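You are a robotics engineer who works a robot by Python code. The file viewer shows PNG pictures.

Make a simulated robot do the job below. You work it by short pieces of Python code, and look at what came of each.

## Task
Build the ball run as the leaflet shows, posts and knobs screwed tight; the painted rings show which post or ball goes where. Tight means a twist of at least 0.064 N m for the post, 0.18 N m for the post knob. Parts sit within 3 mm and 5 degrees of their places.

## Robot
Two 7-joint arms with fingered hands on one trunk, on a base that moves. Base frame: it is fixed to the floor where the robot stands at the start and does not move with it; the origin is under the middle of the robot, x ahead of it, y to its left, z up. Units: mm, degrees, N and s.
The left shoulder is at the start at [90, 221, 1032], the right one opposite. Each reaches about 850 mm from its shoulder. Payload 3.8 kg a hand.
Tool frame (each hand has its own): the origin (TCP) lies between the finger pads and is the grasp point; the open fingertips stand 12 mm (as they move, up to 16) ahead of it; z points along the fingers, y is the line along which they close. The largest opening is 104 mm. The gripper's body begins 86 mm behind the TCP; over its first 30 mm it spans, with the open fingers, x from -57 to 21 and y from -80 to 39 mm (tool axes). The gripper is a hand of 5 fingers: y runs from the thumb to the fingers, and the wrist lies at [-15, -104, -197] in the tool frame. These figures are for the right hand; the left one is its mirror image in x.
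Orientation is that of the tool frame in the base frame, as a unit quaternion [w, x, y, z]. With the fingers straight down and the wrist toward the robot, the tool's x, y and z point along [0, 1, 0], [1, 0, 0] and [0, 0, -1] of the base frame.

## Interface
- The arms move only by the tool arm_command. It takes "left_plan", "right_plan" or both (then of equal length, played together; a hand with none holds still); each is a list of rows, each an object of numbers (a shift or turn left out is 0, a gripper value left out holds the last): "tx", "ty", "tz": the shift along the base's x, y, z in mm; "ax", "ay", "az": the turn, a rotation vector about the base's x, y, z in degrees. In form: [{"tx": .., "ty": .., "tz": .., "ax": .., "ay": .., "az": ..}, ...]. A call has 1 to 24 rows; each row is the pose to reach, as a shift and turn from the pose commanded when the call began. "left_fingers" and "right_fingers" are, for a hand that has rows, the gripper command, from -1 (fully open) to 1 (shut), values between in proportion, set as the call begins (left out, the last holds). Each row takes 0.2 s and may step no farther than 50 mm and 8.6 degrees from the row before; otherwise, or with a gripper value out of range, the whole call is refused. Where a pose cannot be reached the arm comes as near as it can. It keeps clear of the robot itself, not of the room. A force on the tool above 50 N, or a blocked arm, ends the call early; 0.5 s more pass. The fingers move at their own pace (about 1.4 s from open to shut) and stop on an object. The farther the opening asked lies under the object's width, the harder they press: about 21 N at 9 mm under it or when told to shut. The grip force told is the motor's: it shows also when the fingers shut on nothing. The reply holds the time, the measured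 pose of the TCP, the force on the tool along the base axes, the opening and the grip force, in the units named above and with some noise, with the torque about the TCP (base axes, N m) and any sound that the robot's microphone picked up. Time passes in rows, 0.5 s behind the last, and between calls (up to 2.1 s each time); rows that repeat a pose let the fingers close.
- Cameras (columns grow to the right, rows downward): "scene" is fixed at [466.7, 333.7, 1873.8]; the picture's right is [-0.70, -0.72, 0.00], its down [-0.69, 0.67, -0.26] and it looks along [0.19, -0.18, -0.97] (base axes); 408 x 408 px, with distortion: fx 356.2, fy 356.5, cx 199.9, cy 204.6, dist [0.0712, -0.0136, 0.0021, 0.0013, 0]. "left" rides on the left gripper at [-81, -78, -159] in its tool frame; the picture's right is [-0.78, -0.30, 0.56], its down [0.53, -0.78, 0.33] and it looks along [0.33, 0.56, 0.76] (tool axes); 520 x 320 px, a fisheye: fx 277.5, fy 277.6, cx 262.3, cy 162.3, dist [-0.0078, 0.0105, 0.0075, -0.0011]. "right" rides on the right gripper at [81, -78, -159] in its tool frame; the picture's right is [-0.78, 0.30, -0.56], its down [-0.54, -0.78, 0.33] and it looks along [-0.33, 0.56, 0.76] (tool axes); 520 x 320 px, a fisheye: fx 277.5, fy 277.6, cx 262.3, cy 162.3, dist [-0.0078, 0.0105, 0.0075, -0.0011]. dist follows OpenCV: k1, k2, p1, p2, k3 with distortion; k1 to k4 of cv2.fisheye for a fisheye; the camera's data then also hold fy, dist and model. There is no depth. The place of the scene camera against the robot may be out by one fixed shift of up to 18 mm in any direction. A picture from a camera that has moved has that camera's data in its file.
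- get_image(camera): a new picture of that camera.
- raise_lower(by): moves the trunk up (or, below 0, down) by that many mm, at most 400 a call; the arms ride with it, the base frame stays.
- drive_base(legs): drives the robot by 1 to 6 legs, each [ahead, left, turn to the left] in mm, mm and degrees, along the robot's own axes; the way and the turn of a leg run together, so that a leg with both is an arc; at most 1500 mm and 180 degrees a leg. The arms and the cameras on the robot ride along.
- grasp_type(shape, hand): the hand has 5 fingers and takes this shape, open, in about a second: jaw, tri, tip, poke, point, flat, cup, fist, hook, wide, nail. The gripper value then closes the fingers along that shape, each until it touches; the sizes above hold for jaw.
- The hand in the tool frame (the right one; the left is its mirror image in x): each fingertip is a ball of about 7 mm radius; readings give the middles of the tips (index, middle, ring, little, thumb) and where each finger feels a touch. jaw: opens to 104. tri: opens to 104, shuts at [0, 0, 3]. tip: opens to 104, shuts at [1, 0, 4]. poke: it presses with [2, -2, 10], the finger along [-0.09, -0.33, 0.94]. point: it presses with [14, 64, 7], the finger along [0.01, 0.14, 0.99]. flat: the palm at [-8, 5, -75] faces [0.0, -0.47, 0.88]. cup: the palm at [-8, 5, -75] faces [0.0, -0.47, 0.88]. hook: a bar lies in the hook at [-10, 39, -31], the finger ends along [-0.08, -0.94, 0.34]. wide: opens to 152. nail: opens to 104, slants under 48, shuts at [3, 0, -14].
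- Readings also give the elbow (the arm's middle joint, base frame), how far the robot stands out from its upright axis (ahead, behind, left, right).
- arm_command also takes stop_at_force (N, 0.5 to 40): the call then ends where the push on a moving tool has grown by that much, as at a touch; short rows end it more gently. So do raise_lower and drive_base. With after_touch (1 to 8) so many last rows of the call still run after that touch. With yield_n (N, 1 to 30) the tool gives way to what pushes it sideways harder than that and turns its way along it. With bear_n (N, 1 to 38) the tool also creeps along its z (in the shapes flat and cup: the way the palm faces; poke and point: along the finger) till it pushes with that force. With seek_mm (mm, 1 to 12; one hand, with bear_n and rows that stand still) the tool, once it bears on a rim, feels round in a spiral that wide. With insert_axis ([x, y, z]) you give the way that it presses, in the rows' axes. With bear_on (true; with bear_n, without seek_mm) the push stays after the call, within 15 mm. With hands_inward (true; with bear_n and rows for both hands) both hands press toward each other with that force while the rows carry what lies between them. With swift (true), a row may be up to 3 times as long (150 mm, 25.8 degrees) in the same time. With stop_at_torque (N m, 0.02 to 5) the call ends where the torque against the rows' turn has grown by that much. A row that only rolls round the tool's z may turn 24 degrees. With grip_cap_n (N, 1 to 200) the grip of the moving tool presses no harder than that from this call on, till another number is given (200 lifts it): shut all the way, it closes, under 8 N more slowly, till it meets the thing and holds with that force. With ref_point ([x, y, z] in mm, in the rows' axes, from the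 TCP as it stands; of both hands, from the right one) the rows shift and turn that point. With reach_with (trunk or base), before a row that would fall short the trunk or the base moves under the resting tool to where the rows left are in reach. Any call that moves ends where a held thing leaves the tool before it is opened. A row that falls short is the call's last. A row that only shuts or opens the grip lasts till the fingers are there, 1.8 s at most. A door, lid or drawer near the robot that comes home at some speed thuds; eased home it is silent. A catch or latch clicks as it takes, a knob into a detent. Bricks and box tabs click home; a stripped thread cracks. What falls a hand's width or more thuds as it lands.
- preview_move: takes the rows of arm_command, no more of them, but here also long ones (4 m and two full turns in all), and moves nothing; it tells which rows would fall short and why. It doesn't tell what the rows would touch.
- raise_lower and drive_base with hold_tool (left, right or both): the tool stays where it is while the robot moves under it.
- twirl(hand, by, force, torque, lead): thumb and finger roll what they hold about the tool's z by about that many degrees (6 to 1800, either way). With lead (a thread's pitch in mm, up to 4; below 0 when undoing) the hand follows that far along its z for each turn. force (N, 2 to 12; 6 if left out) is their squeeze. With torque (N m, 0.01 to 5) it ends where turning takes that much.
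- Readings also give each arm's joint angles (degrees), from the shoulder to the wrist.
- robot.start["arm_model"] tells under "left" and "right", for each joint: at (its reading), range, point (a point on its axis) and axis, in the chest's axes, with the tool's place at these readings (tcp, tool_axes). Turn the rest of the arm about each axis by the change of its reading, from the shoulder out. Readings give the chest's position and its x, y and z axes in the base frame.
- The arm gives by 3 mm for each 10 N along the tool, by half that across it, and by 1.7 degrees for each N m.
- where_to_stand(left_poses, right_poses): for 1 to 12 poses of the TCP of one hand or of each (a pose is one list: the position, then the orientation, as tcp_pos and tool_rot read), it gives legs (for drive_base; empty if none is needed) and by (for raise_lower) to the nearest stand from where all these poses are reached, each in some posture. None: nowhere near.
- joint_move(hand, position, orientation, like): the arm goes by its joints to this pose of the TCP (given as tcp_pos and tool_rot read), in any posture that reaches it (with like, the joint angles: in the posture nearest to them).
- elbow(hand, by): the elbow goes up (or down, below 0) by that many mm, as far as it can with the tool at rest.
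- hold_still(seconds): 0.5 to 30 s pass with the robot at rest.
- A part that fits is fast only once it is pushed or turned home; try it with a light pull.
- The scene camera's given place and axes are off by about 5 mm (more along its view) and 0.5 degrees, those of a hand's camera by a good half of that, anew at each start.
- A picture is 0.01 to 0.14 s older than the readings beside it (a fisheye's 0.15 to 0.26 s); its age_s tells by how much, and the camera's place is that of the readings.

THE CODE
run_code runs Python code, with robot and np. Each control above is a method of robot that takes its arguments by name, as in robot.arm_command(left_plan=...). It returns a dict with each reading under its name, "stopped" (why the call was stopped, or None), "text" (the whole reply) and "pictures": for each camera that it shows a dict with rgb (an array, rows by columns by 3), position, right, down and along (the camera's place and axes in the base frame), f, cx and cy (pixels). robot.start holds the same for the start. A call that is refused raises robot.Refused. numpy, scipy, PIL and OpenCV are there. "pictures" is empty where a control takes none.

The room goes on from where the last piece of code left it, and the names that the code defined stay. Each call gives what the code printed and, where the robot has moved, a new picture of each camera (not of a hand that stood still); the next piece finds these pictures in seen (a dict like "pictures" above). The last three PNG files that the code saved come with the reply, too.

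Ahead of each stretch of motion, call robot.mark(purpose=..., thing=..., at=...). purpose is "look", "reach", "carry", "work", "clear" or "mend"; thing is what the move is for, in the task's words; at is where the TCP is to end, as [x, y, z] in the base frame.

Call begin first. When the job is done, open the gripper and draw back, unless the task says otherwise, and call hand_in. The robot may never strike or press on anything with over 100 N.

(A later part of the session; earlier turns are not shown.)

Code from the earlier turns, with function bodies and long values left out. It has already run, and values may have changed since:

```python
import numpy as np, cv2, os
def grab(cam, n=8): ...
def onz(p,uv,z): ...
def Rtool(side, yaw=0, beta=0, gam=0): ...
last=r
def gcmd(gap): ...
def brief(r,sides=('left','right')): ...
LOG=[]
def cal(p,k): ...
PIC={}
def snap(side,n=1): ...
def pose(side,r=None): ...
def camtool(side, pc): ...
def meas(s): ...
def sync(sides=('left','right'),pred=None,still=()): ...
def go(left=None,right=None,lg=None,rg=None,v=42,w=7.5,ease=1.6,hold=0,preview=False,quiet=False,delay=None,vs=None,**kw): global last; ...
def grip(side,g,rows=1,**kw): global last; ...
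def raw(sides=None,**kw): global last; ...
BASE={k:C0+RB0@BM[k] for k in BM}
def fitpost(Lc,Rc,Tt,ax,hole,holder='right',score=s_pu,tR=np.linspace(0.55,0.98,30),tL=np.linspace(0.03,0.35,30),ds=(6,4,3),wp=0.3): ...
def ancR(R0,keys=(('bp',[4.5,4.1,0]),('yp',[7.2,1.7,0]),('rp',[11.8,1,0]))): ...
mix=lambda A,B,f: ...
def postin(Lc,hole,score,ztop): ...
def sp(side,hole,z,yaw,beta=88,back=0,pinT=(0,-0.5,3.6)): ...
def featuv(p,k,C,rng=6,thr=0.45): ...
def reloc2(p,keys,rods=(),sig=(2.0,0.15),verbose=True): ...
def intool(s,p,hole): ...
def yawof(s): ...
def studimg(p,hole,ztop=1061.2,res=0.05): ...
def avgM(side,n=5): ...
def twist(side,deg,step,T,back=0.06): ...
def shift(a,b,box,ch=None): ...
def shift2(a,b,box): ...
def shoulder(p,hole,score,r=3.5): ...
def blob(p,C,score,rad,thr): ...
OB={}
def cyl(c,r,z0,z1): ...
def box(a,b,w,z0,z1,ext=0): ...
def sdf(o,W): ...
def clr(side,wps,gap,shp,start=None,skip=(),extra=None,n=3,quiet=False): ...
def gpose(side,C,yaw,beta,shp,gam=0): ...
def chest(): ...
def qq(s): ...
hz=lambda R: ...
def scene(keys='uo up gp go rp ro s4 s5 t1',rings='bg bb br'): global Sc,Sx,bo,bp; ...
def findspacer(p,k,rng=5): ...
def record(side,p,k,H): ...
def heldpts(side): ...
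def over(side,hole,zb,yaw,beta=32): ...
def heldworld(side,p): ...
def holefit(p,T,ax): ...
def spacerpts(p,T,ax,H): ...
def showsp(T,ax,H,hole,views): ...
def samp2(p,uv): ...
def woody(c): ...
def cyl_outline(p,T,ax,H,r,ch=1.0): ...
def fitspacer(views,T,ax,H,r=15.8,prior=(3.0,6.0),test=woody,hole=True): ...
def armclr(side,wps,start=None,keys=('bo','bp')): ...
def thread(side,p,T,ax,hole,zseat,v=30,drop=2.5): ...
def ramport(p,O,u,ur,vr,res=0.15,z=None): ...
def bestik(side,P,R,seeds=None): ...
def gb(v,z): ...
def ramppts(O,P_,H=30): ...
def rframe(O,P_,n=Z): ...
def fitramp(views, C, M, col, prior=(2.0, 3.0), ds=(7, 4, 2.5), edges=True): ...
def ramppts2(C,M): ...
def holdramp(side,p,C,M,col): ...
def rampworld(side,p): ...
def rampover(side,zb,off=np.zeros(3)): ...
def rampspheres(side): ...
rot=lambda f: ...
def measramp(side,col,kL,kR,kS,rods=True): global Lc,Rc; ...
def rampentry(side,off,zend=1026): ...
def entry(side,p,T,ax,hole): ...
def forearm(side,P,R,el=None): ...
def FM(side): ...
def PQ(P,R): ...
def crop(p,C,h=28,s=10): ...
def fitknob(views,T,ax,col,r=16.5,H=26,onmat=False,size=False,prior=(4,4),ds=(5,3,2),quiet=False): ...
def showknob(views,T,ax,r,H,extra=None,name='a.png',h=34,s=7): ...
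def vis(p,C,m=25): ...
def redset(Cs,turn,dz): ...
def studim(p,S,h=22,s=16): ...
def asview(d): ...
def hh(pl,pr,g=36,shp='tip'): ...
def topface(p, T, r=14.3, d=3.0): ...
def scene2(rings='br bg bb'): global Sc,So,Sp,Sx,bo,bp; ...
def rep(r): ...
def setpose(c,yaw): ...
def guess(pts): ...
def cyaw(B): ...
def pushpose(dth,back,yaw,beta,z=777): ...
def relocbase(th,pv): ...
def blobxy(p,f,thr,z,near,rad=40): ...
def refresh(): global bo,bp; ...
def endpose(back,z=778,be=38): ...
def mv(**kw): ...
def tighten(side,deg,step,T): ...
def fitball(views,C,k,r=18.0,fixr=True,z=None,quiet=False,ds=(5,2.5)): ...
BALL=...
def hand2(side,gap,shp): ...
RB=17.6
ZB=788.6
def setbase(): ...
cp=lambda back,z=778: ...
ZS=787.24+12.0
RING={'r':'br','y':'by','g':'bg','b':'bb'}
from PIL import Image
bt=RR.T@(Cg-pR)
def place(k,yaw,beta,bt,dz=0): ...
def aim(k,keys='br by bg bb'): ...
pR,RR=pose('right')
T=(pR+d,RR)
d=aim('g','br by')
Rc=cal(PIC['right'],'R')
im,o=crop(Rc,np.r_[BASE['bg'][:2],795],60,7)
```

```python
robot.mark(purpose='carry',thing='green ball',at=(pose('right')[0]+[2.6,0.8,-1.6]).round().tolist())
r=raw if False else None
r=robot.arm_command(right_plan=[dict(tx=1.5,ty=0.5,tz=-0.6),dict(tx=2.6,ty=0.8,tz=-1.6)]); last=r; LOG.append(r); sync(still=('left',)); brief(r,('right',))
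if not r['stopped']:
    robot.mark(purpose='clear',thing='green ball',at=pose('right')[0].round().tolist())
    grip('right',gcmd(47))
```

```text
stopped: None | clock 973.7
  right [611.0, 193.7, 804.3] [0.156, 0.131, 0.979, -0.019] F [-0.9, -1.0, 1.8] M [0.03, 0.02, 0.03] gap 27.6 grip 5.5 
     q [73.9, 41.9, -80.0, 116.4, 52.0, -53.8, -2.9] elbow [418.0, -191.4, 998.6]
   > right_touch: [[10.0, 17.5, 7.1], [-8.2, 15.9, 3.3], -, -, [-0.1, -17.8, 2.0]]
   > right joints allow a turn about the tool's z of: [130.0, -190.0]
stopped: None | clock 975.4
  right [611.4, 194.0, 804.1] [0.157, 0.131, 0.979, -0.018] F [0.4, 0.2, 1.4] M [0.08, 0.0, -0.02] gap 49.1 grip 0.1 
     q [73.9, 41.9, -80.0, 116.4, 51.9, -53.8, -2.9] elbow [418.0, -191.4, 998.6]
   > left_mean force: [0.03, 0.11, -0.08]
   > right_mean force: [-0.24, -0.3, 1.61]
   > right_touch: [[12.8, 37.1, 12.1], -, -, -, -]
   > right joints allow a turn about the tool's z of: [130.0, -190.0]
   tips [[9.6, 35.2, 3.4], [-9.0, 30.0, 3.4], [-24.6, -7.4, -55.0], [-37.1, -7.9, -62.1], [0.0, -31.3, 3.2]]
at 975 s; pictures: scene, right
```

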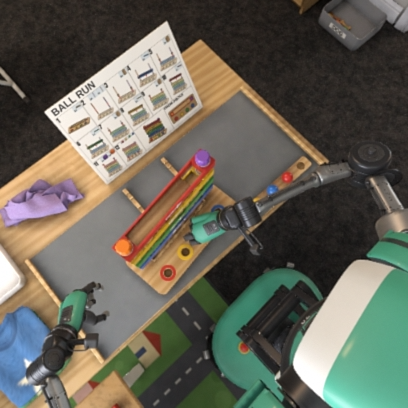

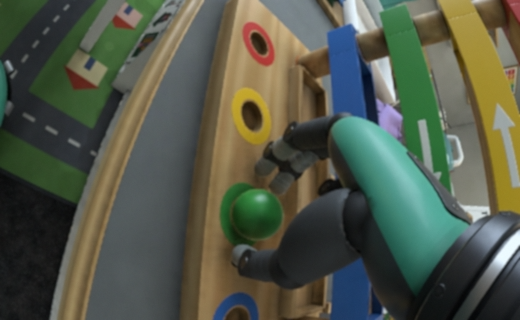

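```python
Rc=cal(snap('right',3),'R'); Ra=reloc2(Rc,'br by'); C1,_=fitball([Ra],np.r_[BASE['bg'][:2],ZS],'g',r=RB,z=ZS); print(C1[:2]-BASE['bg'][:2])
OB['ball_g']=cyl(BASE['bg'],17.6,787,817)
def pick(k,yaw,beta,b=np.array([0,0.3,4.2])):
    R=Rtool('right',yaw,beta); return BALL[k]-R@b,R
for k in 'yb':
  for yaw,beta in[(10,12),(30,0),(45,0),(55,-5),(55,-12),(70,-12),(80,-12)]:
    P=pick(k,yaw,beta); print(k,yaw,beta,end=' '); clr('right',None,47,'tri',start=P,skip=('ball_'+k,),n=4)
b2=np.array([0,0.3,4.2])
for k in 'yrb':
  for yaw,beta in[(55,-15),(55,-20),(65,-15),(75,-14),(85,-12),(95,-10)]:
    P=place(k,yaw,beta,b2); print('place',k,yaw,beta,end=' '); clr('right',None,45,'tri',start=P,n=4,skip=('ball_y',))
```

```text
reloc2 ['br', 'by'] [] x [-1.81  0.3   0.72 -0.03 -0.03  0.01] rms 0.34 px [0.03 0.03]
ball g [613.14 193.6  799.24] r 17.6 [18] rms 0.34
[1.09 0.57]
y 10 12 right rack 7 @0.00 [-9, 30, 4] | mat 14 @0.00 [-9, 30, 4] | ball_b 14 @0.00 [-40, 6, -44] | base 21 @0.00 [8, 40, -3]
y 30 0 right rack 5 @0.00 [8, 30, 4] | base 8 @0.00 [8, 49, -9] | mat 16 @0.00 [8, 30, 4] | ball_b 29 @0.00 [0, -38, -11]
y 45 0 right rack 5 @0.00 [8, 30, 4] | base 8 @0.00 [8, 49, -9] | mat 16 @0.00 [8, 30, 4] | ball_b 19 @0.00 [0, -38, -11]
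y 55 -5 right rack 5 @0.00 [8, 30, 4] | base 7 @0.00 [-9, 49, -9] | ball_b 14 @0.00 [0, -38, -11] | mat 16 @0.00 [8, 30, 4]
y 55 -12 right rack 4 @0.00 [8, 30, 4] | base 8 @0.00 [-9, 49, -9] | mat 15 @0.00 [8, 30, 4] | ball_b 16 @0.00 [0, -38, -11]
y 70 -12 right rack 4 @0.00 [8, 30, 4] | ball_b 7 @0.00 [0, -38, -11] | base 12 @0.00 [-9, 40, -3] | mat 15 @0.00 [8, 30, 4]
y 80 -12 right ball_b 3 @0.00 [0, -38, -11] | rack 4 @0.00 [8, 30, 4] | mat 15 @0.00 [8, 30, 4] | base 17 @0.00 [-9, 40, -3]
b 10 12 right rack 7 @0.00 [-9, 30, 4] | ball_r 14 @0.00 [-40, 6, -44] | mat 14 @0.00 [-9, 30, 4] | ball_y 33 @0.00 [8, 30, 4]
b 30 0 right rack 5 @0.00 [8, 30, 4] | mat 16 @0.00 [8, 30, 4] | ball_y 20 @0.00 [10, 35, -5] | ball_r 29 @0.00 [0, -38, -11]
b 45 0 right rack 5 @0.00 [8, 30, 4] | ball_y 10 @0.00 [8, 49, -9] | mat 16 @0.00 [8, 30, 4] | ball_r 19 @0.00 [0, -38, -11]
b 55 -5 right ball_y 1 @0.00 [8, 49, -9] | rack 5 @0.00 [8, 30, 4] | ball_r 14 @0.00 [0, -38, -11] | mat 16 @0.00 [8, 30, 4]
b 55 -12 right ball_y -1 @0.00 [8, 50, -22] | rack 4 @0.00 [8, 30, 4] | mat 15 @0.00 [8, 30, 4] | ball_r 16 @0.00 [0, -38, -11]
b 70 -12 right ball_y -10 @0.00 [8, 49, -9] | rack 4 @0.00 [8, 30, 4] | ball_r 7 @0.00 [0, -38, -11] | mat 15 @0.00 [8, 30, 4]
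b 80 -12 right ball_y -10 @0.00 [8, 49, -9] | ball_r 3 @0.00 [0, -38, -11] | rack 4 @0.00 [8, 30, 4] | mat 15 @0.00 [8, 30, 4]
place y 55 -15 right base 3 @0.00 [8, 30, 4] | blue 6 @0.00 [-45, 26, -45] | green 8 @0.00 [-49, 28, -72] | tray 12 @0.00 [-9, 48, -9]
place y 55 -20 right base 2 @0.00 [8, 30, 4] | blue 10 @0.00 [-45, 26, -45] | green 13 @0.00 [-49, 28, -72] | tray 13 @0.00 [-9, 48, -9]
place y 65 -15 right base 3 @0.00 [8, 30, 4] | blue 7 @0.00 [-45, 26, -45] | green 9 @0.00 [-49, 28, -72] | tray 18 @0.00 [-9, 48, -9]
place y 75 -14 right base 3 @0.00 [8, 30, 4] | blue 7 @0.00 [-45, 26, -45] | green 10 @0.00 [-49, 28, -72] | ball_g 24 @0.00 [0, -36, -11]
place y 85 -12 right base 3 @0.00 [8, 30, 4] | blue 8 @0.00 [-45, 26, -45] | green 11 @0.00 [-49, 28, -72] | ball_g 19 @0.00 [2, -39, -25]
place y 95 -10 right base 4 @0.00 [8, 30, 4] | blue 10 @0.00 [-45, 26, -45] | green 12 @0.00 [-49, 28, -72] | ball_g 15 @0.00 [2, -39, -25]
place r 55 -15 right base 3 @0.00 [8, 30, 4] | blue 6 @0.00 [-45, 26, -45] | green 8 @0.00 [-49, 28, -72] | sp2 19 @0.00 [-49, 28, -72]
place r 55 -20 right base 2 @0.00 [8, 30, 4] | blue 10 @0.00 [-45, 26, -45] | green 13 @0.00 [-49, 28, -72] | sp2 23 @0.00 [-45, 26, -45]
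place r 65 -15 right base 3 @0.00 [8, 30, 4] | blue 7 @0.00 [-45, 26, -45] | green 9 @0.00 [-49, 28, -72] | sp2 18 @0.00 [-49, 28, -72]
place r 75 -14 right base 3 @0.00 [8, 30, 4] | blue 7 @0.00 [-45, 26, -45] | green 10 @0.00 [-49, 28, -72] | sp2 17 @0.00 [-45, 26, -45]
place r 85 -12 right base 3 @0.00 [8, 30, 4] | blue 8 @0.00 [-45, 26, -45] | green 11 @0.00 [-49, 28, -72] | sp2 17 @0.00 [-45, 26, -45]
place r 95 -10 right base 4 @0.00 [8, 30, 4] | blue 10 @0.00 [-45, 26, -45] | green 12 @0.00 [-49, 28, -72] | sp2 19 @0.00 [-49, 28, -72]
place b 55 -15 right base 3 @0.00 [8, 30, 4] | blue 6 @0.00 [-45, 26, -45] | green 8 @0.00 [-49, 28, -72] | tray 12 @0.00 [-9, 48, -9]
place b 55 -20 right base 2 @0.00 [8, 30, 4] | blue 10 @0.00 [-45, 26, -45] | ball_g 11 @0.00 [8, 49, -22] | green 13 @0.00 [-49, 28, -72]
place b 65 -15 right base 3 @0.00 [8, 30, 4] | blue 7 @0.00 [-45, 26, -45] | ball_g 7 @0.00 [8, 49, -22] | green 9 @0.00 [-49, 28, -72]
place b 75 -14 right base 3 @0.00 [8, 30, 4] | ball_g 4 @0.00 [8, 49, -22] | blue 7 @0.00 [-45, 26, -45] | green 10 @0.00 [-49, 28, -72]
place b 85 -12 right base 3 @0.00 [8, 30, 4] | ball_g 4 @0.00 [8, 49, -22] | blue 8 @0.00 [-45, 26, -45] | green 11 @0.00 [-49, 28, -72]
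place b 95 -10 right base 4 @0.00 [8, 30, 4] | ball_g 7 @0.00 [8, 48, -9] | blue 10 @0.00 [-45, 26, -45] | green 12 @0.00 [-49, 28, -72]
at 975 s; pictures: none, as the robot has not moved
```

```python
b2=np.array([0,0.3,5.0]); pR,RR=pose('right')
Py=pick('y',20,8,b2); Hy=(Py[0]+[0,0,30],Py[1])
Rw=[(pR+[-4,0,34],RR),(np.array([572,100,850.]),mix(RR,Py[1],0.55)),(Hy[0]+[0,12,14],mix(RR,Py[1],0.95)),Hy]
o=clr('right',Rw,48,'tri',n=5,skip=('base',)); clr('right',[Py],48,'tri',start=Hy,n=5); a=armclr('right',Rw)
assert o[0][0]>2 and a>20
robot.mark(purpose='reach',thing='yellow ball',at=Py[0].round().tolist())
r=mv(right=Rw,v=36,hold=1)
```

```text
right ball_g 6 @0.00 [0, -31, 3] | blue 10 @0.00 [-45, 26, -45] | ball_y 12 @1.00 [-9, 31, 4] | green 14 @0.01 [-49, 28, -72] | tray 24 @0.00 [-9, 50, -9]
right ball_y 6 @0.57 [0, -31, 3] | rack 8 @1.00 [8, 31, 4] | base 14 @1.00 [8, 40, -3] | mat 16 @1.00 [-9, 31, 4] | ball_b 22 @1.00 [-40, 6, -44]
right forearm 100 yellow 0.0 joint margin 6 ik err 0.0
stopped: None | clock 978.7
  right [555.1, 9.8, 822.1] [-0.054, 0.572, 0.818, 0.041] F [-0.5, -0.4, -0.2] M [0.02, 0.02, -0.02] gap 46.6 grip 0.1 
     q [60.3, 82.2, -66.5, 136.8, 54.0, -49.2, 46.0] elbow [263.5, -306.6, 1066.5]
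   > right joints allow a turn about the tool's z of: [120.0, -210.0]
  at right [554.81   9.15 822.56] err [-0.18  1.15 -0.99] [-0.08 -0.22  0.03]
at 979 s; pictures: scene, right
```

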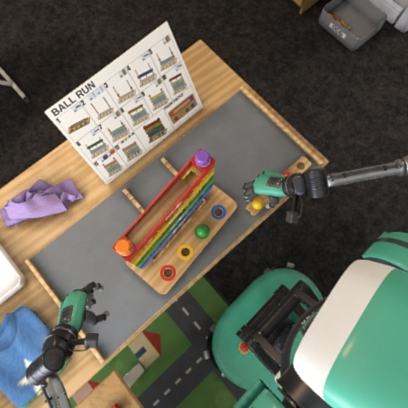

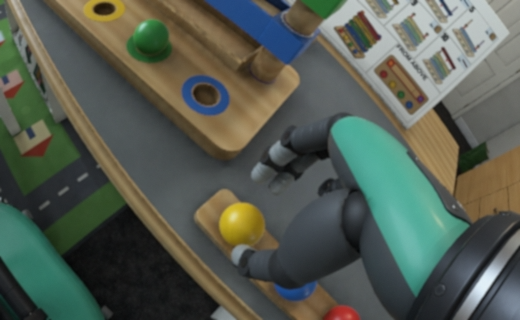

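```python
def aimpick(k,keys):
    Rc=cal(snap('right',3),'R'); Ra=reloc2(Rc,keys); pa,Qa=camtool('right',Ra); pR,RR=pose('right')
    C1,_=fitball([Ra],BALL[k],k,r=RB,z=ZB); C2,_=fitball([Rc],BALL[k],k,r=RB,z=ZB)
    d=C1-(pa+Qa@b2); pc,Qc=camtool('right',Rc); d2=C2-(pc+Qc@b2)
    print('off',(pa-pR).round(2),'to go',d.round(2),'unanchored',d2.round(2)); return d,d2,Ra
d,d2,Ra=aimpick('y','by bb')
C1,_=fitball([Ra],np.r_[BASE['bg'][:2],ZS],'g',r=RB,z=ZS); print('green',C1[:2]-BASE['bg'][:2])
C1,_=fitball([Ra,cal(snap('left',3),'L')],np.r_[BASE['bg'][:2],ZS],'g',r=RB); print('green',C1-np.r_[BASE['bg'][:2],ZS])
```

```text
reloc2 ['by', 'bb'] [] x [ 2.01  1.89 -0.33 -0.03  0.02  0.1 ] rms 0.52 px [0.07 0.08]
ball y [555.08   6.49 788.6 ] r 17.6 [46] rms 0.73
ball y [555.1    9.31 788.6 ] r 17.6 [46] rms 0.72
off [-0.59 -1.91 -0.47] to go [  0.78  -1.48 -28.53] unanchored [  0.62  -1.48 -28.15]
ball g [612.7  194.42 799.24] r 17.6 [19] rms 0.45
green [0.66 1.39]
ball g [612.36 194.61 799.18] r 17.6 [19, 26] rms 0.69
green [ 0.32  1.58 -0.06]
at 979 s; pictures: none, as the robot has not moved
```

```python
pR,RR=pose('right'); T=pR+(d+d2)/2
robot.mark(purpose='reach',thing='yellow ball',at=T.round().tolist())
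r=mv(right=[(T+[0,0,14],RR),(T,RR)],v=12)
grip('right',1.0)
```

```text
stopped: None | clock 979.9
  right [556.1, 6.2, 793.1] [-0.054, 0.572, 0.818, 0.041] F [-1.1, 0.3, 0.3] M [-0.04, 0.0, 0.03] gap 46.6 grip 0.0 
     q [57.2, 80.8, -68.5, 134.3, 49.0, -46.0, 47.0] elbow [266.3, -303.0, 1056.3]
   > right joints allow a turn about the tool's z of: [120.0, -210.0]
  at right [555.62   7.34 793.14] err [ 0.12 -0.32 -1.08] [-0.01 -0.06 -0.  ]
stopped: None | clock 981.2
  right [555.9, 6.4, 793.2] [-0.054, 0.572, 0.818, 0.041] F [0.4, 0.2, 0.7] M [-0.07, 0.05, 0.03] gap 29.1 grip 3.7 
     q [57.2, 80.8, -68.5, 134.3, 48.9, -46.1, 47.0] elbow [266.3, -303.0, 1056.3]
   > left_mean force: [-0.04, 0.07, 0.01]
   > right_mean force: [0.14, 0.05, 0.13]
   > right_touch: [[6.8, 15.1, 4.2], [-7.0, 15.1, 4.7], -, -, [-0.1, -20.4, 2.9]]
   > right joints allow a turn about the tool's z of: [120.0, -210.0]
   tips [[8.6, 20.0, 4.0], [-8.5, 19.6, 4.8], [-24.6, -6.7, -57.7], [-36.5, -8.5, -63.1], [0.5, -25.6, 2.6]]
at 981 s; pictures: scene, right
```

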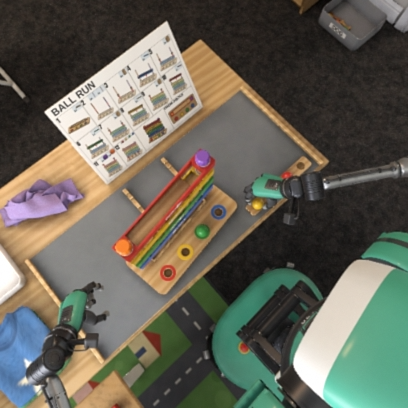

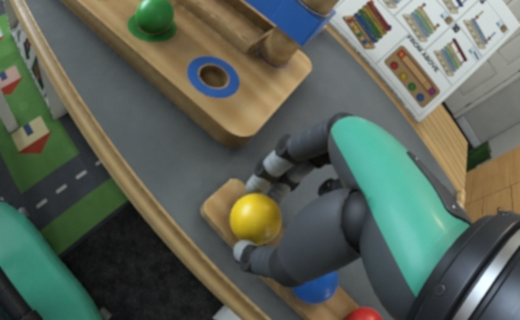

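```python
OB.pop('ball_y',None); pR,RR=pose('right')
Rc=cal(snap('right',3),'R'); C,_=fitball([Rc],pR+RR@b2,'y',r=RB,z=ZB); pc,Qc=camtool('right',Rc); bt=Qc.T@(C-pc); print('ball in tool',bt)
ballx=np.array([[*bt,RB]])
Ph=place('y',85,-15,bt,22)
Rw=[(pR+[0,3,42],RR),(np.array([563,90,856.]),mix(RR,Ph[1],0.45)),(np.array([580,215,856.]),mix(RR,Ph[1],0.92)),(Ph[0]+[-4,-8,14],Ph[1]),Ph]
o=clr('right',Rw,36,'tri',extra=ballx,n=5,skip=('rack',)); a=armclr('right',Rw)
assert min(x[0] for x in o if x[1]!='mat')>7 and a>20
robot.mark(purpose='carry',thing='yellow ball',at=place('y',85,-15,bt)[0].round().tolist())
r=mv(right=Rw,v=36,hold=1)
d=aim('y','br bg bb')
```

```text
ball y [552.23   7.11 788.6 ] r 17.6 [44] rms 0.79
ball in tool [ 0.02 -3.05  2.93]
right mat 7 @0.00 [0, -3, 3] | green 12 @1.00 [-49, 28, -72] | base 16 @1.00 [0, -3, 3] | blue 17 @1.00 [-45, 26, -45] | ball_b 22 @0.00 [-40, 6, -44]
right forearm 74 red 1.0 joint margin 7 ik err 0.0
stopped: None | clock 985.2
  right [605.1, 276.1, 826.5] [0.131, 0.046, 0.99, -0.004] F [1.0, 0.5, -0.1] M [-0.01, -0.02, -0.02] gap 29.2 grip 6.0 
     q [77.0, 27.4, -78.4, 106.3, 61.8, -57.4, -11.8] elbow [459.2, -128.7, 992.5]
   > right_touch: [[7.2, 15.3, 3.7], [-6.5, 14.7, 2.6], -, -, [1.3, -19.3, 3.4]]
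   > right joints allow a turn about the tool's z of: [110.0, -170.0]
  at right [603.63 275.84 824.89] err [1.17 0.13 0.82] [ 0.09 -0.02 -0.16]
reloc2 ['br'] [] x [-0.8  -0.17 -0.08  0.   -0.02 -0.  ] rms 0.15 px [0.01]
ball y [603.02 272.78 823.93] r 17.6 [29] rms 0.84
off [ 0.42 -0.03 -0.16] ball in tool [ 0.92 -3.11  0.58] to go [ -0.09  -0.18 -24.69]
at 985 s; pictures: scene, right
```

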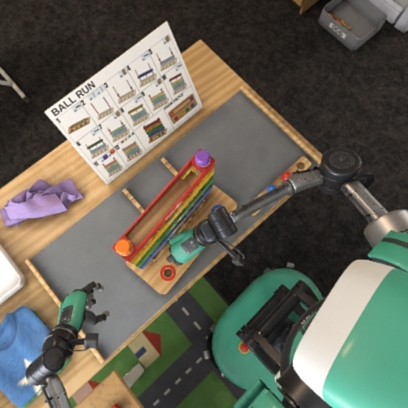

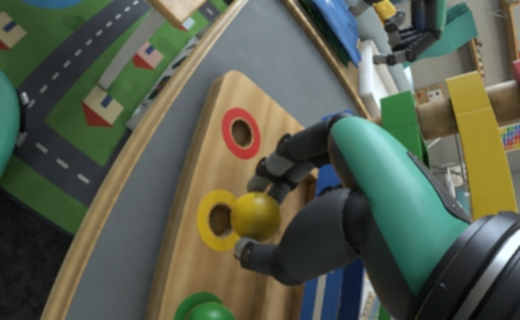

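```python
pR,RR=pose('right'); Ra=reloc2(cal(PIC['right'],'R'),'br'); pa,Qa=camtool('right',Ra)
bt=np.array([0.5,-2.6,2.8]); d=np.r_[BASE['by'][:2],ZS+0.8]-(pa+Qa@bt); print(d)
T=pR+d
robot.mark(purpose='carry',thing='yellow ball',at=T.round().tolist())
r=go(right=[(T+[0,0,8],RR),(T,RR)],v=6,hold=1,stop_at_force=3)
d=aim('y','br')
C1,_=fitball([cal(snap('left',3),'L')],np.r_[BASE['by'][:2],ZS],'y',r=RB,z=ZS+0.5); print(C1[:2]-BASE['by'][:2])
```

```text
reloc2 ['br'] [] x [-0.8  -0.17 -0.08  0.   -0.02 -0.  ] rms 0.15 px [0.01]
[ -1.11  -0.6  -21.86]
stopped: None | clock 986.8
  right [601.5, 274.5, 804.3] [0.131, 0.046, 0.99, -0.003] F [0.0, -0.3, 2.5] M [0.03, 0.0, 0.0] gap 30.8 grip 6.1 
     q [74.8, 27.5, -79.6, 105.8, 59.5, -55.4, -12.0] elbow [453.4, -128.3, 984.8]
   > right_touch: [[8.4, 15.9, 5.7], [-6.2, 13.3, 2.8], -, -, [0.2, -20.0, 2.9]]
   > right joints allow a turn about the tool's z of: [130.0, -170.0]
  at right [602.3  275.34 803.66] err [-0.22  0.11  0.62] [ 0.09 -0.03 -0.07]
reloc2 ['br'] [] x [-1.62  1.18  0.15 -0.03 -0.04 -0.  ] rms 0.37 px [0.01]
ball y [599.15 270.71 804.08] r 17.6 [21] rms 0.96
off [-0.21 -0.65 -0.9 ] ball in tool [ 2.13 -4.24 -1.95] to go [ 3.79  1.89 -4.84]
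ball y [602.94 272.6  799.74] r 17.6 [0] rms 0.03
[0. 0.]
at 987 s; pictures: scene, right
```

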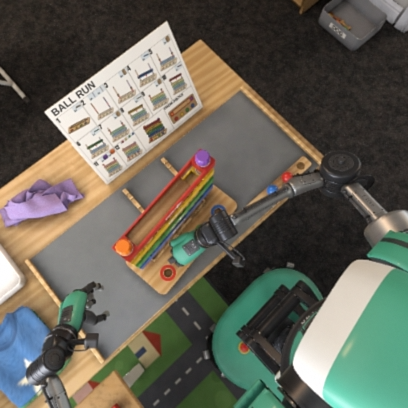

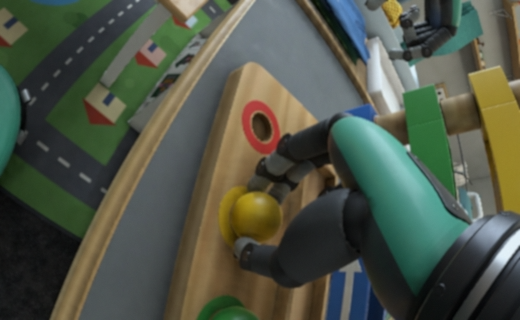

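```python
robot.mark(purpose='clear',thing='yellow ball',at=pose('right')[0].round().tolist())
grip('right',gcmd(47))
```

```text
stopped: None | clock 988.3
  right [601.8, 274.8, 803.0] [0.131, 0.046, 0.99, -0.003] F [0.4, 0.1, 1.1] M [0.08, 0.0, -0.02] gap 49.8 grip 0.1 
     q [74.7, 27.6, -79.6, 105.8, 59.5, -55.3, -12.1] elbow [451.4, -130.3, 982.9]
   > left_mean force: [0.04, 0.18, -0.05]
   > right_mean force: [0.04, -0.47, 1.99]
   > right_touch: [[12.9, 36.5, 11.4], -, -, -, -]
   > right joints allow a turn about the tool's z of: [130.0, -170.0]
   tips [[8.6, 34.6, 3.8], [-8.9, 30.8, 4.0], [-25.0, -7.1, -56.7], [-36.0, -8.3, -62.7], [-0.1, -31.8, 2.8]]
at 988 s; pictures: scene, right
```

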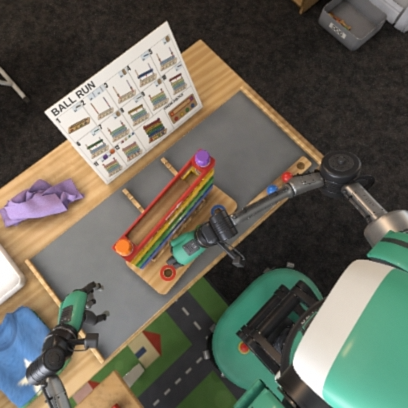

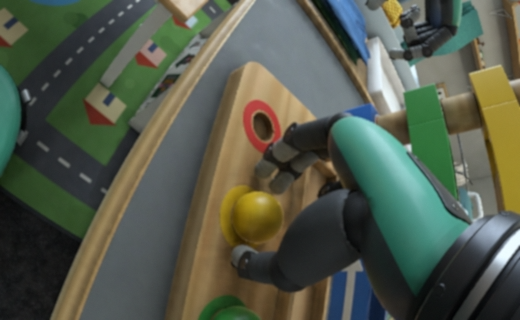

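```python
OB['ball_y']=cyl(BASE['by'],17.6,787,817)
b2=np.array([0,-0.5,5.6]); pR,RR=pose('right')
Py=pick('b',30,4,b2); Hy=(Py[0]+[0,0,30],Py[1])
Rw=[(pR+[-3,0,38],RR),(np.array([575,190,856.]),mix(RR,Py[1],0.25)),(np.array([558,40,852.]),mix(RR,Py[1],0.8)),(Hy[0]+[0,12,12],mix(RR,Py[1],0.97)),Hy]
o=clr('right',Rw,48,'tri',n=5,skip=('base',)); clr('right',[Py],48,'tri',start=Hy,n=5); a=armclr('right',Rw)
assert o[0][0]>2 and a>20
robot.mark(purpose='reach',thing='blue ball',at=Py[0].round().tolist())
r=mv(right=Rw,v=38,hold=1)
d,d2,Ra=aimpick('b','bb')
Lc=cal(snap('left',3),'L'); La=reloc2(Lc,'br bb'); Sc=cal(grab('scene',6),'S')
for k in 'gy':
    C1,_=fitball([La],np.r_[BASE[RING[k]][:2],ZS],k,r=RB,z=ZS); print(k,C1[:2]-BASE[RING[k]][:2])
```

```text
right ball_y 3 @0.00 [0, -31, 3] | blue 10 @0.00 [-45, 26, -45] | ball_b 12 @1.00 [0, -31, 3] | green 13 @0.01 [-49, 28, -72] | ball_g 21 @0.00 [0, -38, -11]
right ball_b 5 @0.57 [0, -31, 3] | rack 7 @1.00 [8, 31, 4] | mat 17 @1.00 [-9, 31, 4] | ball_r 28 @1.00 [0, -38, -11] | base 68 @1.00 [8, 50, -9]
right forearm 75 yellow 0.0 joint margin 9 ik err 0.0
stopped: None | clock 991.9
  right [553.1, -57.1, 822.4] [-0.031, 0.496, 0.867, 0.017] F [-0.4, -0.5, -0.5] M [0.01, 0.05, -0.03] gap 48.1 grip 0.1 
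     q [61.7, 92.5, -67.8, 132.0, 73.9, -39.9, 15.3] elbow [222.9, -313.6, 1102.7]
   > right joints allow a turn about the tool's z of: [140.0, -190.0]
  at right [552.92 -56.75 823.26] err [-0.01  0.31 -0.93] [-0.01  0.04  0.23]
reloc2 ['bb'] [] x [ 1.39  1.57  1.09 -0.05  0.04  0.01] rms 0.45 px [0.02]
ball b [553.07 -58.31 788.6 ] r 17.6 [48] rms 0.57
ball b [552.45 -56.05 788.6 ] r 17.6 [48] rms 0.64
off [ 0.82 -1.45 -1.83] to go [ -0.05  -0.19 -27.24] unanchored [  0.3   -0.18 -27.95]
reloc2 ['br', 'bb'] [] x [-0.03 -0.74 -0.58  0.05  0.04  0.  ] rms 0.21 px [0.02 0.03]
ball g [612.   193.22 799.24] r 17.6 [26] rms 0.19
g [-0.05  0.19]
ball y [602.99 273.43 799.24] r 17.6 [25] rms 0.61
y [0.06 0.83]
at 992 s; pictures: scene, right
```

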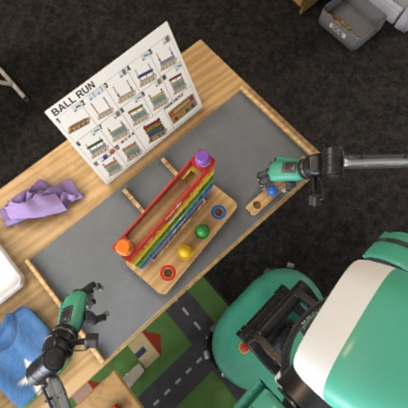

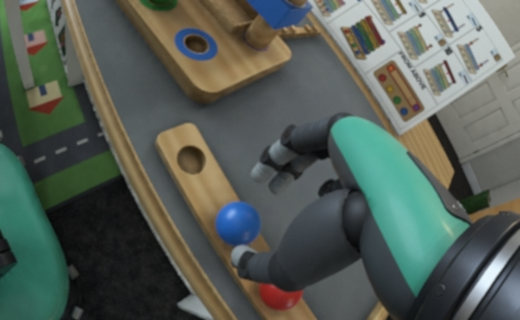

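```python
pR,RR=pose('right'); T=pR+(d+d2)/2+[0,0,0.4]
robot.mark(purpose='reach',thing='blue ball',at=T.round().tolist())
r=mv(right=[(T+[0,0,14],RR),(T,RR)],v=12)
grip('right',1.0)
OB.pop('ball_b',None); pR,RR=pose('right')
Rc=cal(snap('right',3),'R'); C,_=fitball([Rc],pR+RR@b2,'b',r=RB,z=ZB); pc,Qc=camtool('right',Rc); bt=Qc.T@(C-pc); print('ball in tool',bt)
for yaw,beta in[(45,-20),(50,-18),(55,-18),(55,-20),(60,-17),(100,-10),(105,-10)]:
    P=place('b',yaw,beta,bt); print('place',yaw,beta,end=' '); clr('right',None,48,'tri',start=P,n=4)
```

```text
stopped: None | clock 993.0
  right [553.0, -57.5, 795.7] [-0.031, 0.496, 0.867, 0.017] F [0.5, -0.1, 0.3] M [-0.02, 0.0, 0.02] gap 48.1 grip 0.0 
     q [59.2, 90.8, -69.8, 130.2, 69.7, -37.0, 16.5] elbow [233.1, -314.9, 1093.0]
   > right joints allow a turn about the tool's z of: [140.0, -190.0]
  at right [553.29 -56.67 796.27] err [0.24 0.26 0.21] [-0.    0.02  0.08]
stopped: None | clock 995.1
  right [553.1, -57.8, 796.0] [-0.03, 0.496, 0.867, 0.017] F [1.0, 1.9, 1.7] M [0.0, 0.02, 0.0] gap 29.9 grip 5.7 
     q [59.2, 90.9, -69.8, 130.2, 69.8, -36.8, 16.4] elbow [233.1, -314.9, 1093.0]
   > left_mean force: [-0.04, 0.05, 0.22]
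   > right_mean force: [0.46, 0.27, 0.49]
   > right_touch: [[7.1, 15.0, 4.7], [-5.8, 14.8, 5.2], -, -, [0.1, -19.8, 3.7]]
   > right joints allow a turn about the tool's z of: [140.0, -190.0]
   tips [[9.2, 19.9, 3.9], [-9.2, 19.9, 3.8], [-25.3, -5.9, -62.1], [-35.6, -6.7, -66.7], [0.0, -24.3, 2.9]]
ball b [553.59 -56.7  788.6 ] r 17.6 [43] rms 0.75
ball in tool [-0.98 -0.78  8.65]
place 45 -20 right base 6 @0.00 [8, 31, 4] | blue 8 @0.00 [-9, 51, -22] | tray 12 @0.00 [-9, 50, -9] | green 12 @0.00 [-49, 28, -72]
place 50 -18 right base 6 @0.00 [8, 31, 4] | blue 10 @0.00 [-45, 26, -45] | green 10 @0.00 [-49, 28, -72] | tray 13 @0.00 [-9, 50, -9]
place 55 -18 right base 6 @0.00 [8, 31, 4] | blue 10 @0.00 [-45, 26, -45] | ball_g 11 @0.00 [8, 51, -22] | green 11 @0.00 [-49, 28, -72]
place 55 -20 right base 6 @0.00 [8, 31, 4] | ball_g 10 @0.00 [8, 51, -22] | blue 12 @0.00 [-45, 26, -45] | green 13 @0.00 [-49, 28, -72]
place 60 -17 right base 7 @0.00 [8, 31, 4] | ball_g 8 @0.00 [8, 51, -22] | blue 9 @0.00 [-45, 26, -45] | green 10 @0.00 [-49, 28, -72]
place 100 -10 right ball_g 3 @0.00 [-9, 50, -9] | base 8 @0.00 [8, 31, 4] | blue 14 @0.00 [-45, 26, -45] | green 15 @0.00 [-49, 28, -72]
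place 105 -10 right ball_g 3 @0.00 [-9, 50, -9] | base 8 @0.00 [8, 31, 4] | green 17 @0.00 [-35, -15, -105] | blue 17 @0.00 [-45, 26, -45]
at 995 s; pictures: scene, right
```

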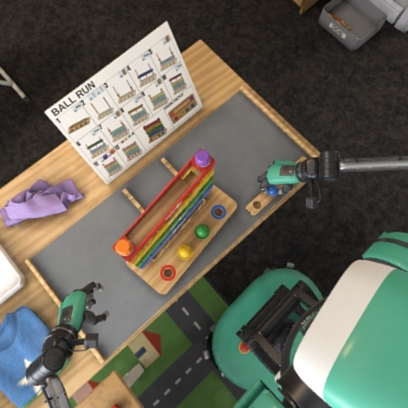

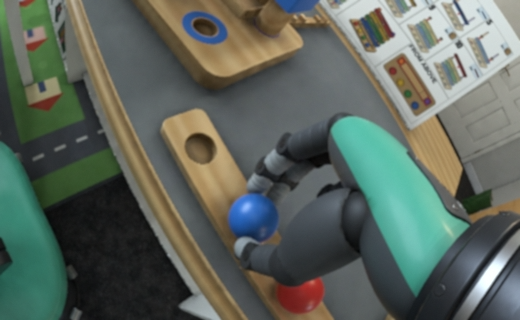

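```python
bt=np.array([-0.3,-1.5,7.0]); ballx=np.array([[*bt,RB]])
Ph=place('b',53,-19,bt,22)
Rw=[(pR+[0,2,30],RR),(np.array([572,20,842.]),mix(RR,Ph[1],0.6)),(Ph[0]+[-10,-18,10],Ph[1]),Ph]
o=clr('right',Rw,36,'tri',extra=ballx,n=5,skip=('rack',)); a=armclr('right',Rw)
assert min(x[0] for x in o if x[1]!='mat')>7 and a>20
robot.mark(purpose='carry',thing='blue ball',at=place('b',53,-19,bt)[0].round().tolist())
r=mv(right=Rw,v=30,hold=1)
d=aim('b','br bb')
```

```text
right mat 6 @0.00 [0, -2, 7] | green 10 @1.00 [-49, 28, -72] | blue 13 @1.00 [-9, 44, -9] | base 16 @1.00 [0, -2, 7] | ball_g 22 @1.00 [8, 44, -9]
right forearm 126 red 1.0 joint margin 8 ik err 0.0
stopped: None | clock 997.3
  right [618.0, 115.5, 826.9] [0.154, 0.315, 0.935, -0.053] F [0.3, -0.1, 0.1] M [-0.03, 0.02, 0.0] gap 29.9 grip 6.4 
     q [69.1, 51.0, -72.2, 125.4, 41.4, -65.2, 16.6] elbow [384.9, -228.7, 1002.0]
   > right_touch: [[7.4, 15.3, 5.3], [-6.2, 15.6, 5.0], -, -, [0.0, -19.4, 4.0]]
   > right joints allow a turn about the tool's z of: [80.0, -200.0]
  at right [618.49 115.93 827.24] err [-1.46 -0.35 -0.52] [ 0.04  0.15 -0.12]
reloc2 ['bb'] [] x [ 0.56  0.17  0.04 -0.    0.01 -0.  ] rms 0.11 px [0.]
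ball b [616.87 112.42 821.34] r 17.6 [39] rms 0.47
off [-1.96 -0.6  -0.31] ball in tool [-0.14 -2.1   5.95] to go [  4.23   1.12 -22.1 ]
at 997 s; pictures: scene, right
```

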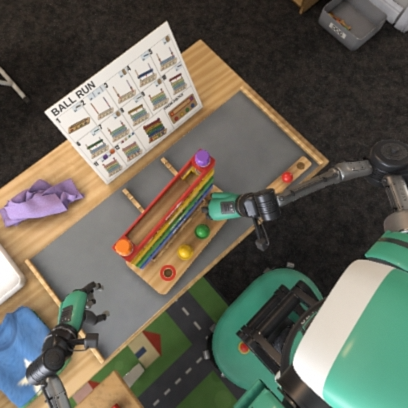

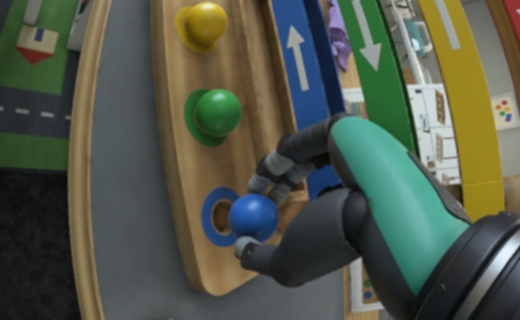

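```python
d=aim('b','bb'); pR,RR=pose('right'); T=pR+d+[-0.3,0,0.3]
assert np.linalg.norm(d[:2])<6
clr('right',[(T,RR)],47,'tri',n=4)
robot.mark(purpose='carry',thing='blue ball',at=T.round().tolist())
r=go(right=[(T+[0,0,9],RR),(T,RR)],v=6,hold=1,stop_at_force=3)
d=aim('b','bb')
```

```text
reloc2 ['bb'] [] x [ 0.56  0.18  0.04 -0.    0.01 -0.  ] rms 0.11 px [0.]
ball b [617.03 112.38 821.2 ] r 17.6 [39] rms 0.45
off [-1.96 -0.61 -0.31] ball in tool [-0.23 -2.03  6.13] to go [  4.07   1.16 -21.96]
right base 5 @1.00 [8, 30, 4] | blue 6 @1.00 [-45, 26, -45] | green 8 @1.00 [-49, 28, -72] | tray 11 @1.00 [-9, 49, -9]
stopped: stopped in row 6 (right hand): the force on the tool changed by as much as was asked; the commanded pose now lies on the row's line, as far along as the tool got | clock 999.0
  right [621.5, 116.1, 809.9] [0.154, 0.315, 0.935, -0.053] F [-0.5, 0.5, -0.7] M [0.02, 0.02, 0.04] gap 30.5 grip 6.5 
     q [67.4, 50.3, -73.0, 123.5, 39.3, -63.3, 16.4] elbow [383.9, -224.8, 994.0]
   > right_touch: [[6.2, 14.3, 3.2], [-7.6, 14.2, 4.6], -, -, [0.3, -19.8, 4.9]]
   > right joints allow a turn about the tool's z of: [80.0, -200.0]
   > stopped in row 6 (right hand): the force on the tool changed by as much as was asked; the commanded pose now lies on the row's line, as far along as the tool got
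  at right [620.97 116.34 810.  ] err [-1.29 -0.75  4.42] [ 0.04  0.12 -0.13]
reloc2 ['bb'] [] x [-0.51 -0.17 -0.01  0.   -0.01  0.  ] rms 0.1 px [0.]
ball b [620.01 113.54 804.4 ] r 17.6 [36] rms 0.45
off [-0.71  0.4  -0.33] ball in tool [ 0.05 -2.69  5.55] to go [ 1.09  0.   -5.16]
at 999 s; pictures: scene, right
```

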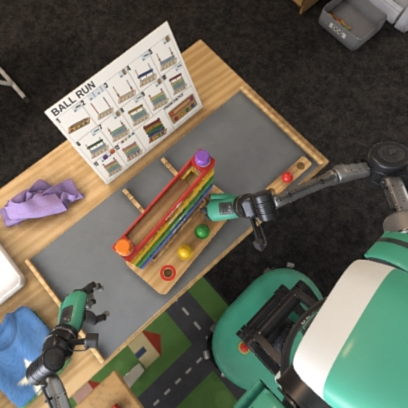

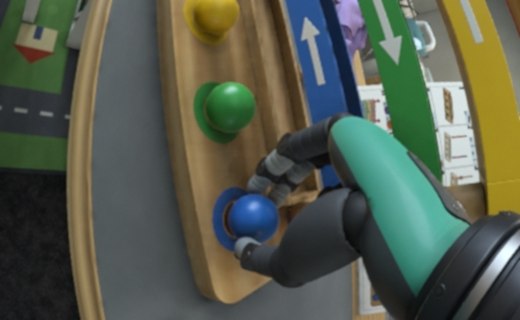

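```python
Lc=cal(snap('left',4),'L'); Rc=cal(snap('right',3),'R'); Sx=grab('scene',8); Sc=cal(Sx,'S')
a,_=crop(Lc,np.r_[BASE['bb'][:2]+[25,0],830],40,8); b,_=crop(Sc,np.r_[BASE['bb'][:2]+[25,0],830],40,8)
Image.fromarray(np.hstack([a,b])).save('c.png')
print(last['text'])
La=reloc2(Lc,'br')
pR,RR=pose('right')
C1,_=fitball([reloc2(Rc,'bb'),La],pR+RR@bt,'b',r=RB); print(C1-np.r_[BASE['bb'][:2],ZS])
```

```text
clock: 999.0
left_tcp_pos: [646.4, 520.6, 890.1]
left_tool_rot: [0.105, 0.835, 0.511, -0.174]
left_force: [0.4, 0.2, -0.4]
left_moment: [0.01, -0.03, 0.02]
left_finger_gap: 50.6
left_grip_force: 0.0
left_shape: tip
left_fingertips: [[0.1, 32.4, 4.7], [8.5, -3.5, -46.3], [24.1, -6.7, -56.2], [36.2, -7.8, -61.9], [1.4, -33.1, 2.5]]
left_joint angles: [98.7, 80.9, -94.2, 94.6, 123.3, -54.2, -18.7]
left_elbow: [276.2, 705.6, 1095.4]
right_tcp_pos: [621.5, 116.1, 809.9]
right_tool_rot: [0.154, 0.315, 0.935, -0.053]
right_force: [-0.5, 0.5, -0.7]
right_moment: [0.02, 0.02, 0.04]
right_finger_gap: 30.5
right_grip_force: 6.5
right_shape: tri
right_fingertips: [[7.0, 19.3, 3.4], [-9.4, 18.5, 3.7], [-25.5, -4.8, -65.1], [-37.1, -6.5, -70.3], [0.0, -26.0, 2.8]]
right_touch: [[6.2, 14.3, 3.2], [-7.6, 14.2, 4.6], -, -, [0.3, -19.8, 4.9]]
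right_joint angles: [67.4, 50.3, -73.0, 123.5, 39.3, -63.3, 16.4]
right_elbow: [383.9, -224.8, 994.0]
right joints allow a turn about the tool's z of: [80.0, -200.0]
trunk travel left (down, up): [-184.0, 272.0]
robot x, y, heading: [140.7, 200.1, 0.4]
stands out: [574.0, 387.0, 554.0, 503.0]
chest position: [159.1, 191.0, 1110.0]
chest axes: [[0.982, 0.0058, -0.1886], [-0.0043, 1.0, 0.0082], [0.1887, -0.0072, 0.982]]
stopped in row 6 (right hand): the force on the tool changed by as much as was asked; the commanded pose now lies on the row's line, as far along as the tool got
reloc2 ['br'] [] x [ 0.07 -0.82 -0.04  0.02  0.   -0.01] rms 0.16 px [0.01]
reloc2 ['bb'] [] x [-0.48 -0.18 -0.01  0.   -0.01  0.  ] rms 0.09 px [0.]
ball b [623.73 113.52 801.54] r 17.6 [39, 20] rms 0.91
[ 2.63 -0.02  2.3 ]
at 999 s; pictures: c.png
```

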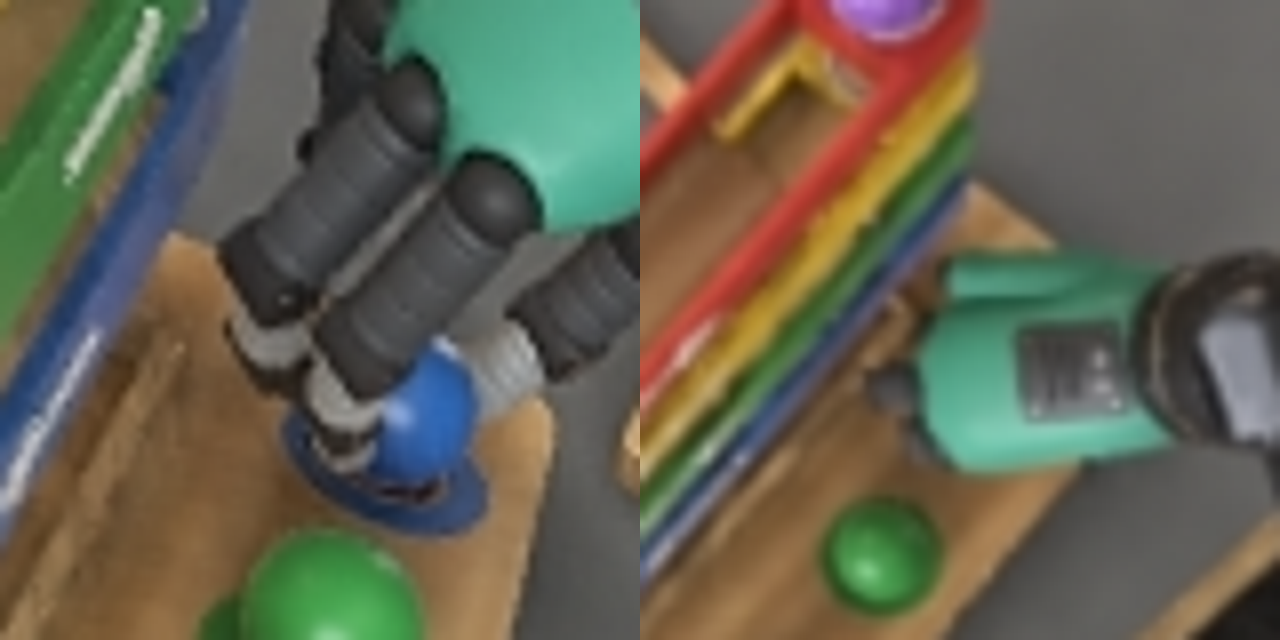

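```python
robot.mark(purpose='carry',thing='blue ball',at=(pose('right')[0]+[-2,0,-1.8]).round().tolist())
r=robot.arm_command(right_plan=[dict(tx=-1.2,tz=-0.7),dict(tx=-2.0,tz=-1.8)]); last=r; LOG.append(r); sync(still=('left',)); brief(r,('right',))
if not r['stopped']:
    robot.mark(purpose='clear',thing='blue ball',at=pose('right')[0].round().tolist())
    grip('right',gcmd(46))
```

```text
stopped: None | clock 1000.5
  right [621.3, 115.7, 808.4] [0.155, 0.315, 0.935, -0.052] F [-0.6, 0.6, 2.3] M [-0.01, 0.05, 0.02] gap 30.5 grip 5.9 
     q [67.1, 50.4, -73.1, 123.6, 39.0, -63.1, 16.5] elbow [382.2, -227.3, 993.1]
   > right_touch: [[5.3, 14.2, 3.6], [-6.8, 13.7, 4.4], -, -, [0.4, -20.0, 4.2]]
   > right joints allow a turn about the tool's z of: [80.0, -200.0]
stopped: None | clock 1002.0
  right [622.1, 116.2, 806.7] [0.154, 0.315, 0.935, -0.053] F [0.4, 0.5, -0.3] M [0.02, -0.01, -0.01] gap 46.2 grip 0.0 
     q [67.1, 50.4, -73.1, 123.5, 38.9, -63.1, 16.5] elbow [383.9, -229.5, 991.6]
   > left_mean force: [0.24, -0.1, -0.08]
   > right_mean force: [-0.36, 0.26, 0.42]
   > right joints allow a turn about the tool's z of: [80.0, -200.0]
   tips [[9.1, 29.8, 4.0], [-10.0, 30.1, 4.3], [-24.5, -7.3, -56.6], [-35.3, -8.4, -61.8], [-0.3, -30.8, 3.5]]
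at 1002 s; pictures: scene, right
```

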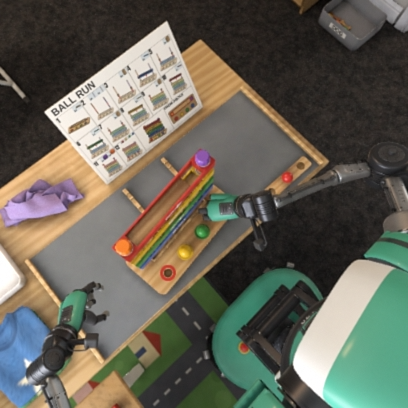

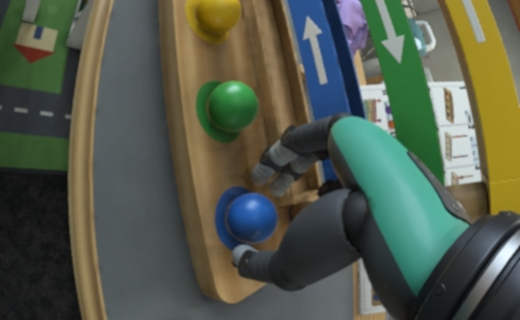

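```python
OB['ball_b']=cyl(BASE['bb'],17.6,787,817)
b2=np.array([0,-0.8,5.6]); pR,RR=pose('right')
Py=pick('r',45,0,b2); Hy=(Py[0]+[0,0,30],Py[1])
Rw=[(pR+[-5,0,32],RR),(np.array([585,40,848.]),mix(RR,Py[1],0.4)),(Hy[0]+[2,18,12],mix(RR,Py[1],0.95)),Hy]
o=clr('right',Rw,47,'tri',n=5,skip=('base',)); clr('right',[Py],47,'tri',start=Hy,n=5); a=armclr('right',Rw)
assert o[0][0]>2 and a>20
robot.mark(purpose='reach',thing='red ball',at=Py[0].round().tolist())
r=mv(right=Rw,v=36,hold=1)
Rc=cal(snap('right',3),'R'); C2,_=fitball([Rc],BALL['r'],'r',r=RB,z=ZB); C3,_=fitball([Rc],BALL['r'],'r',r=RB); pc,Qc=camtool('right',Rc); d2=C2-(pc+Qc@b2); print(d2,pc-pose('right')[0])
Lc=cal(snap('left',3),'L'); La=reloc2(Lc,'br')
for k in 'gyb':
    C1,_=fitball([La],np.r_[BASE[RING[k]][:2],ZS],k,r=RB,z=ZS); print(k,C1[:2]-BASE[RING[k]][:2])
```

```text
right ball_b 3 @0.00 [0, -30, 3] | blue 9 @0.00 [-45, 26, -45] | green 9 @0.00 [-49, 28, -72] | ball_r 12 @1.00 [0, -30, 3] | ball_g 14 @0.00 [8, 50, -22]
right ball_r 5 @0.57 [0, -30, 3] | rack 7 @1.00 [8, 30, 4] | mat 18 @1.00 [8, 30, 4] | rimR 83 @1.00 [0, -38, -11] | base 123 @1.00 [8, 49, -9]
right forearm 125 yellow 0.0 joint margin 11 ik err 0.0
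stopped: None | clock 1005.2
  right [549.9, -122.8, 823.6] [0.001, 0.381, 0.925, 0.001] F [-1.1, 0.2, -0.2] M [-0.02, 0.01, -0.04] gap 46.2 grip 0.1 
     q [59.8, 99.2, -66.1, 123.8, 102.7, -38.5, -28.6] elbow [197.5, -311.8, 1124.1]
   > right joints allow a turn about the tool's z of: [160.0, -170.0]
  at right [ 550.27 -121.84  824.43] err [-0.23 -0.09  0.23] [ 0.02 -0.09  0.13]
ball r [ 551.88 -121.6   788.6 ] r 17.6 [48] rms 0.86
ball r [ 549.8  -121.68  792.1 ] r 17.6 [48] rms 0.41
[  2.17   0.27 -31.05] [-0.01  0.54  0.82]
reloc2 ['br'] [] x [ 0.26 -0.84 -0.16  0.02  0.01 -0.01] rms 0.17 px [0.01]
ball g [612.01 193.52 799.24] r 17.6 [26] rms 0.24
g [-0.03  0.48]
ball y [603.11 273.6  799.24] r 17.6 [25] rms 0.54
y [0.18 1.  ]
ball b [621.2  114.66 799.24] r 17.6 [28] rms 0.5
b [0.1  1.12]
at 1005 s; pictures: scene, right
```

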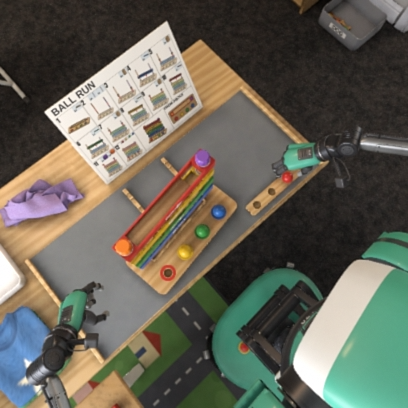

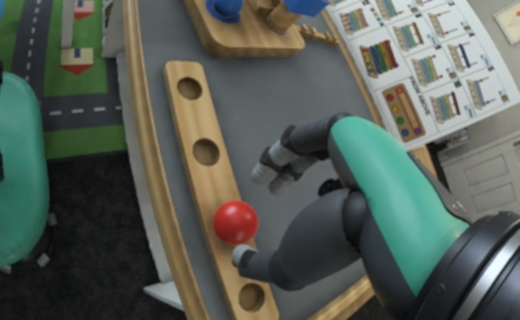

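```python
pR,RR=pose('right'); T=pR+[1.4,0.2,-29.9]
robot.mark(purpose='reach',thing='red ball',at=T.round().tolist())
r=mv(right=[(T+[0,0,14],RR),(T,RR)],v=12)
grip('right',1.0)
OB.pop('ball_r',None); pR,RR=pose('right')
Rc=cal(snap('right',3),'R'); C,_=fitball([Rc],pR+RR@b2,'r',r=RB,z=ZB); pc,Qc=camtool('right',Rc); bt=Qc.T@(C-pc); print('ball in tool',bt)
```

```text
stopped: None | clock 1006.4
  right [552.2, -122.0, 794.5] [0.001, 0.381, 0.925, 0.001] F [-0.5, -0.1, 0.3] M [0.0, 0.01, 0.01] gap 46.2 grip 0.0 
     q [57.3, 96.8, -68.4, 121.7, 100.4, -34.9, -29.5] elbow [206.9, -310.0, 1114.6]
   > right joints allow a turn about the tool's z of: [10.0, -170.0]
  at right [ 551.61 -121.66  794.5 ] err [-0.06 -0.02 -0.03] [ 0.04 -0.02  0.05]
stopped: None | clock 1007.7
  right [551.8, -121.9, 794.0] [0.001, 0.381, 0.925, 0.001] F [1.3, 0.5, 0.4] M [-0.06, -0.02, 0.0] gap 31.4 grip 3.0 
     q [57.3, 96.8, -68.4, 121.7, 100.1, -34.8, -29.3] elbow [208.8, -315.3, 1115.0]
   > left_mean force: [0.02, 0.25, 0.05]
   > right_mean force: [0.62, 0.15, 0.19]
   > right_touch: [[7.3, 14.5, 3.5], [-5.5, 14.4, 4.3], -, -, [-0.2, -19.9, 3.0]]
   > right joints allow a turn about the tool's z of: [10.0, -170.0]
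   tips [[8.0, 19.7, 3.6], [-8.8, 19.1, 4.7], [-24.5, -7.3, -56.6], [-35.6, -8.0, -63.9], [-0.8, -25.8, 3.9]]
ball r [ 549.09 -123.09  788.6 ] r 17.6 [48] rms 0.67
ball in tool [ 0.77 -2.    5.58]
at 1008 s; pictures: scene, right
```

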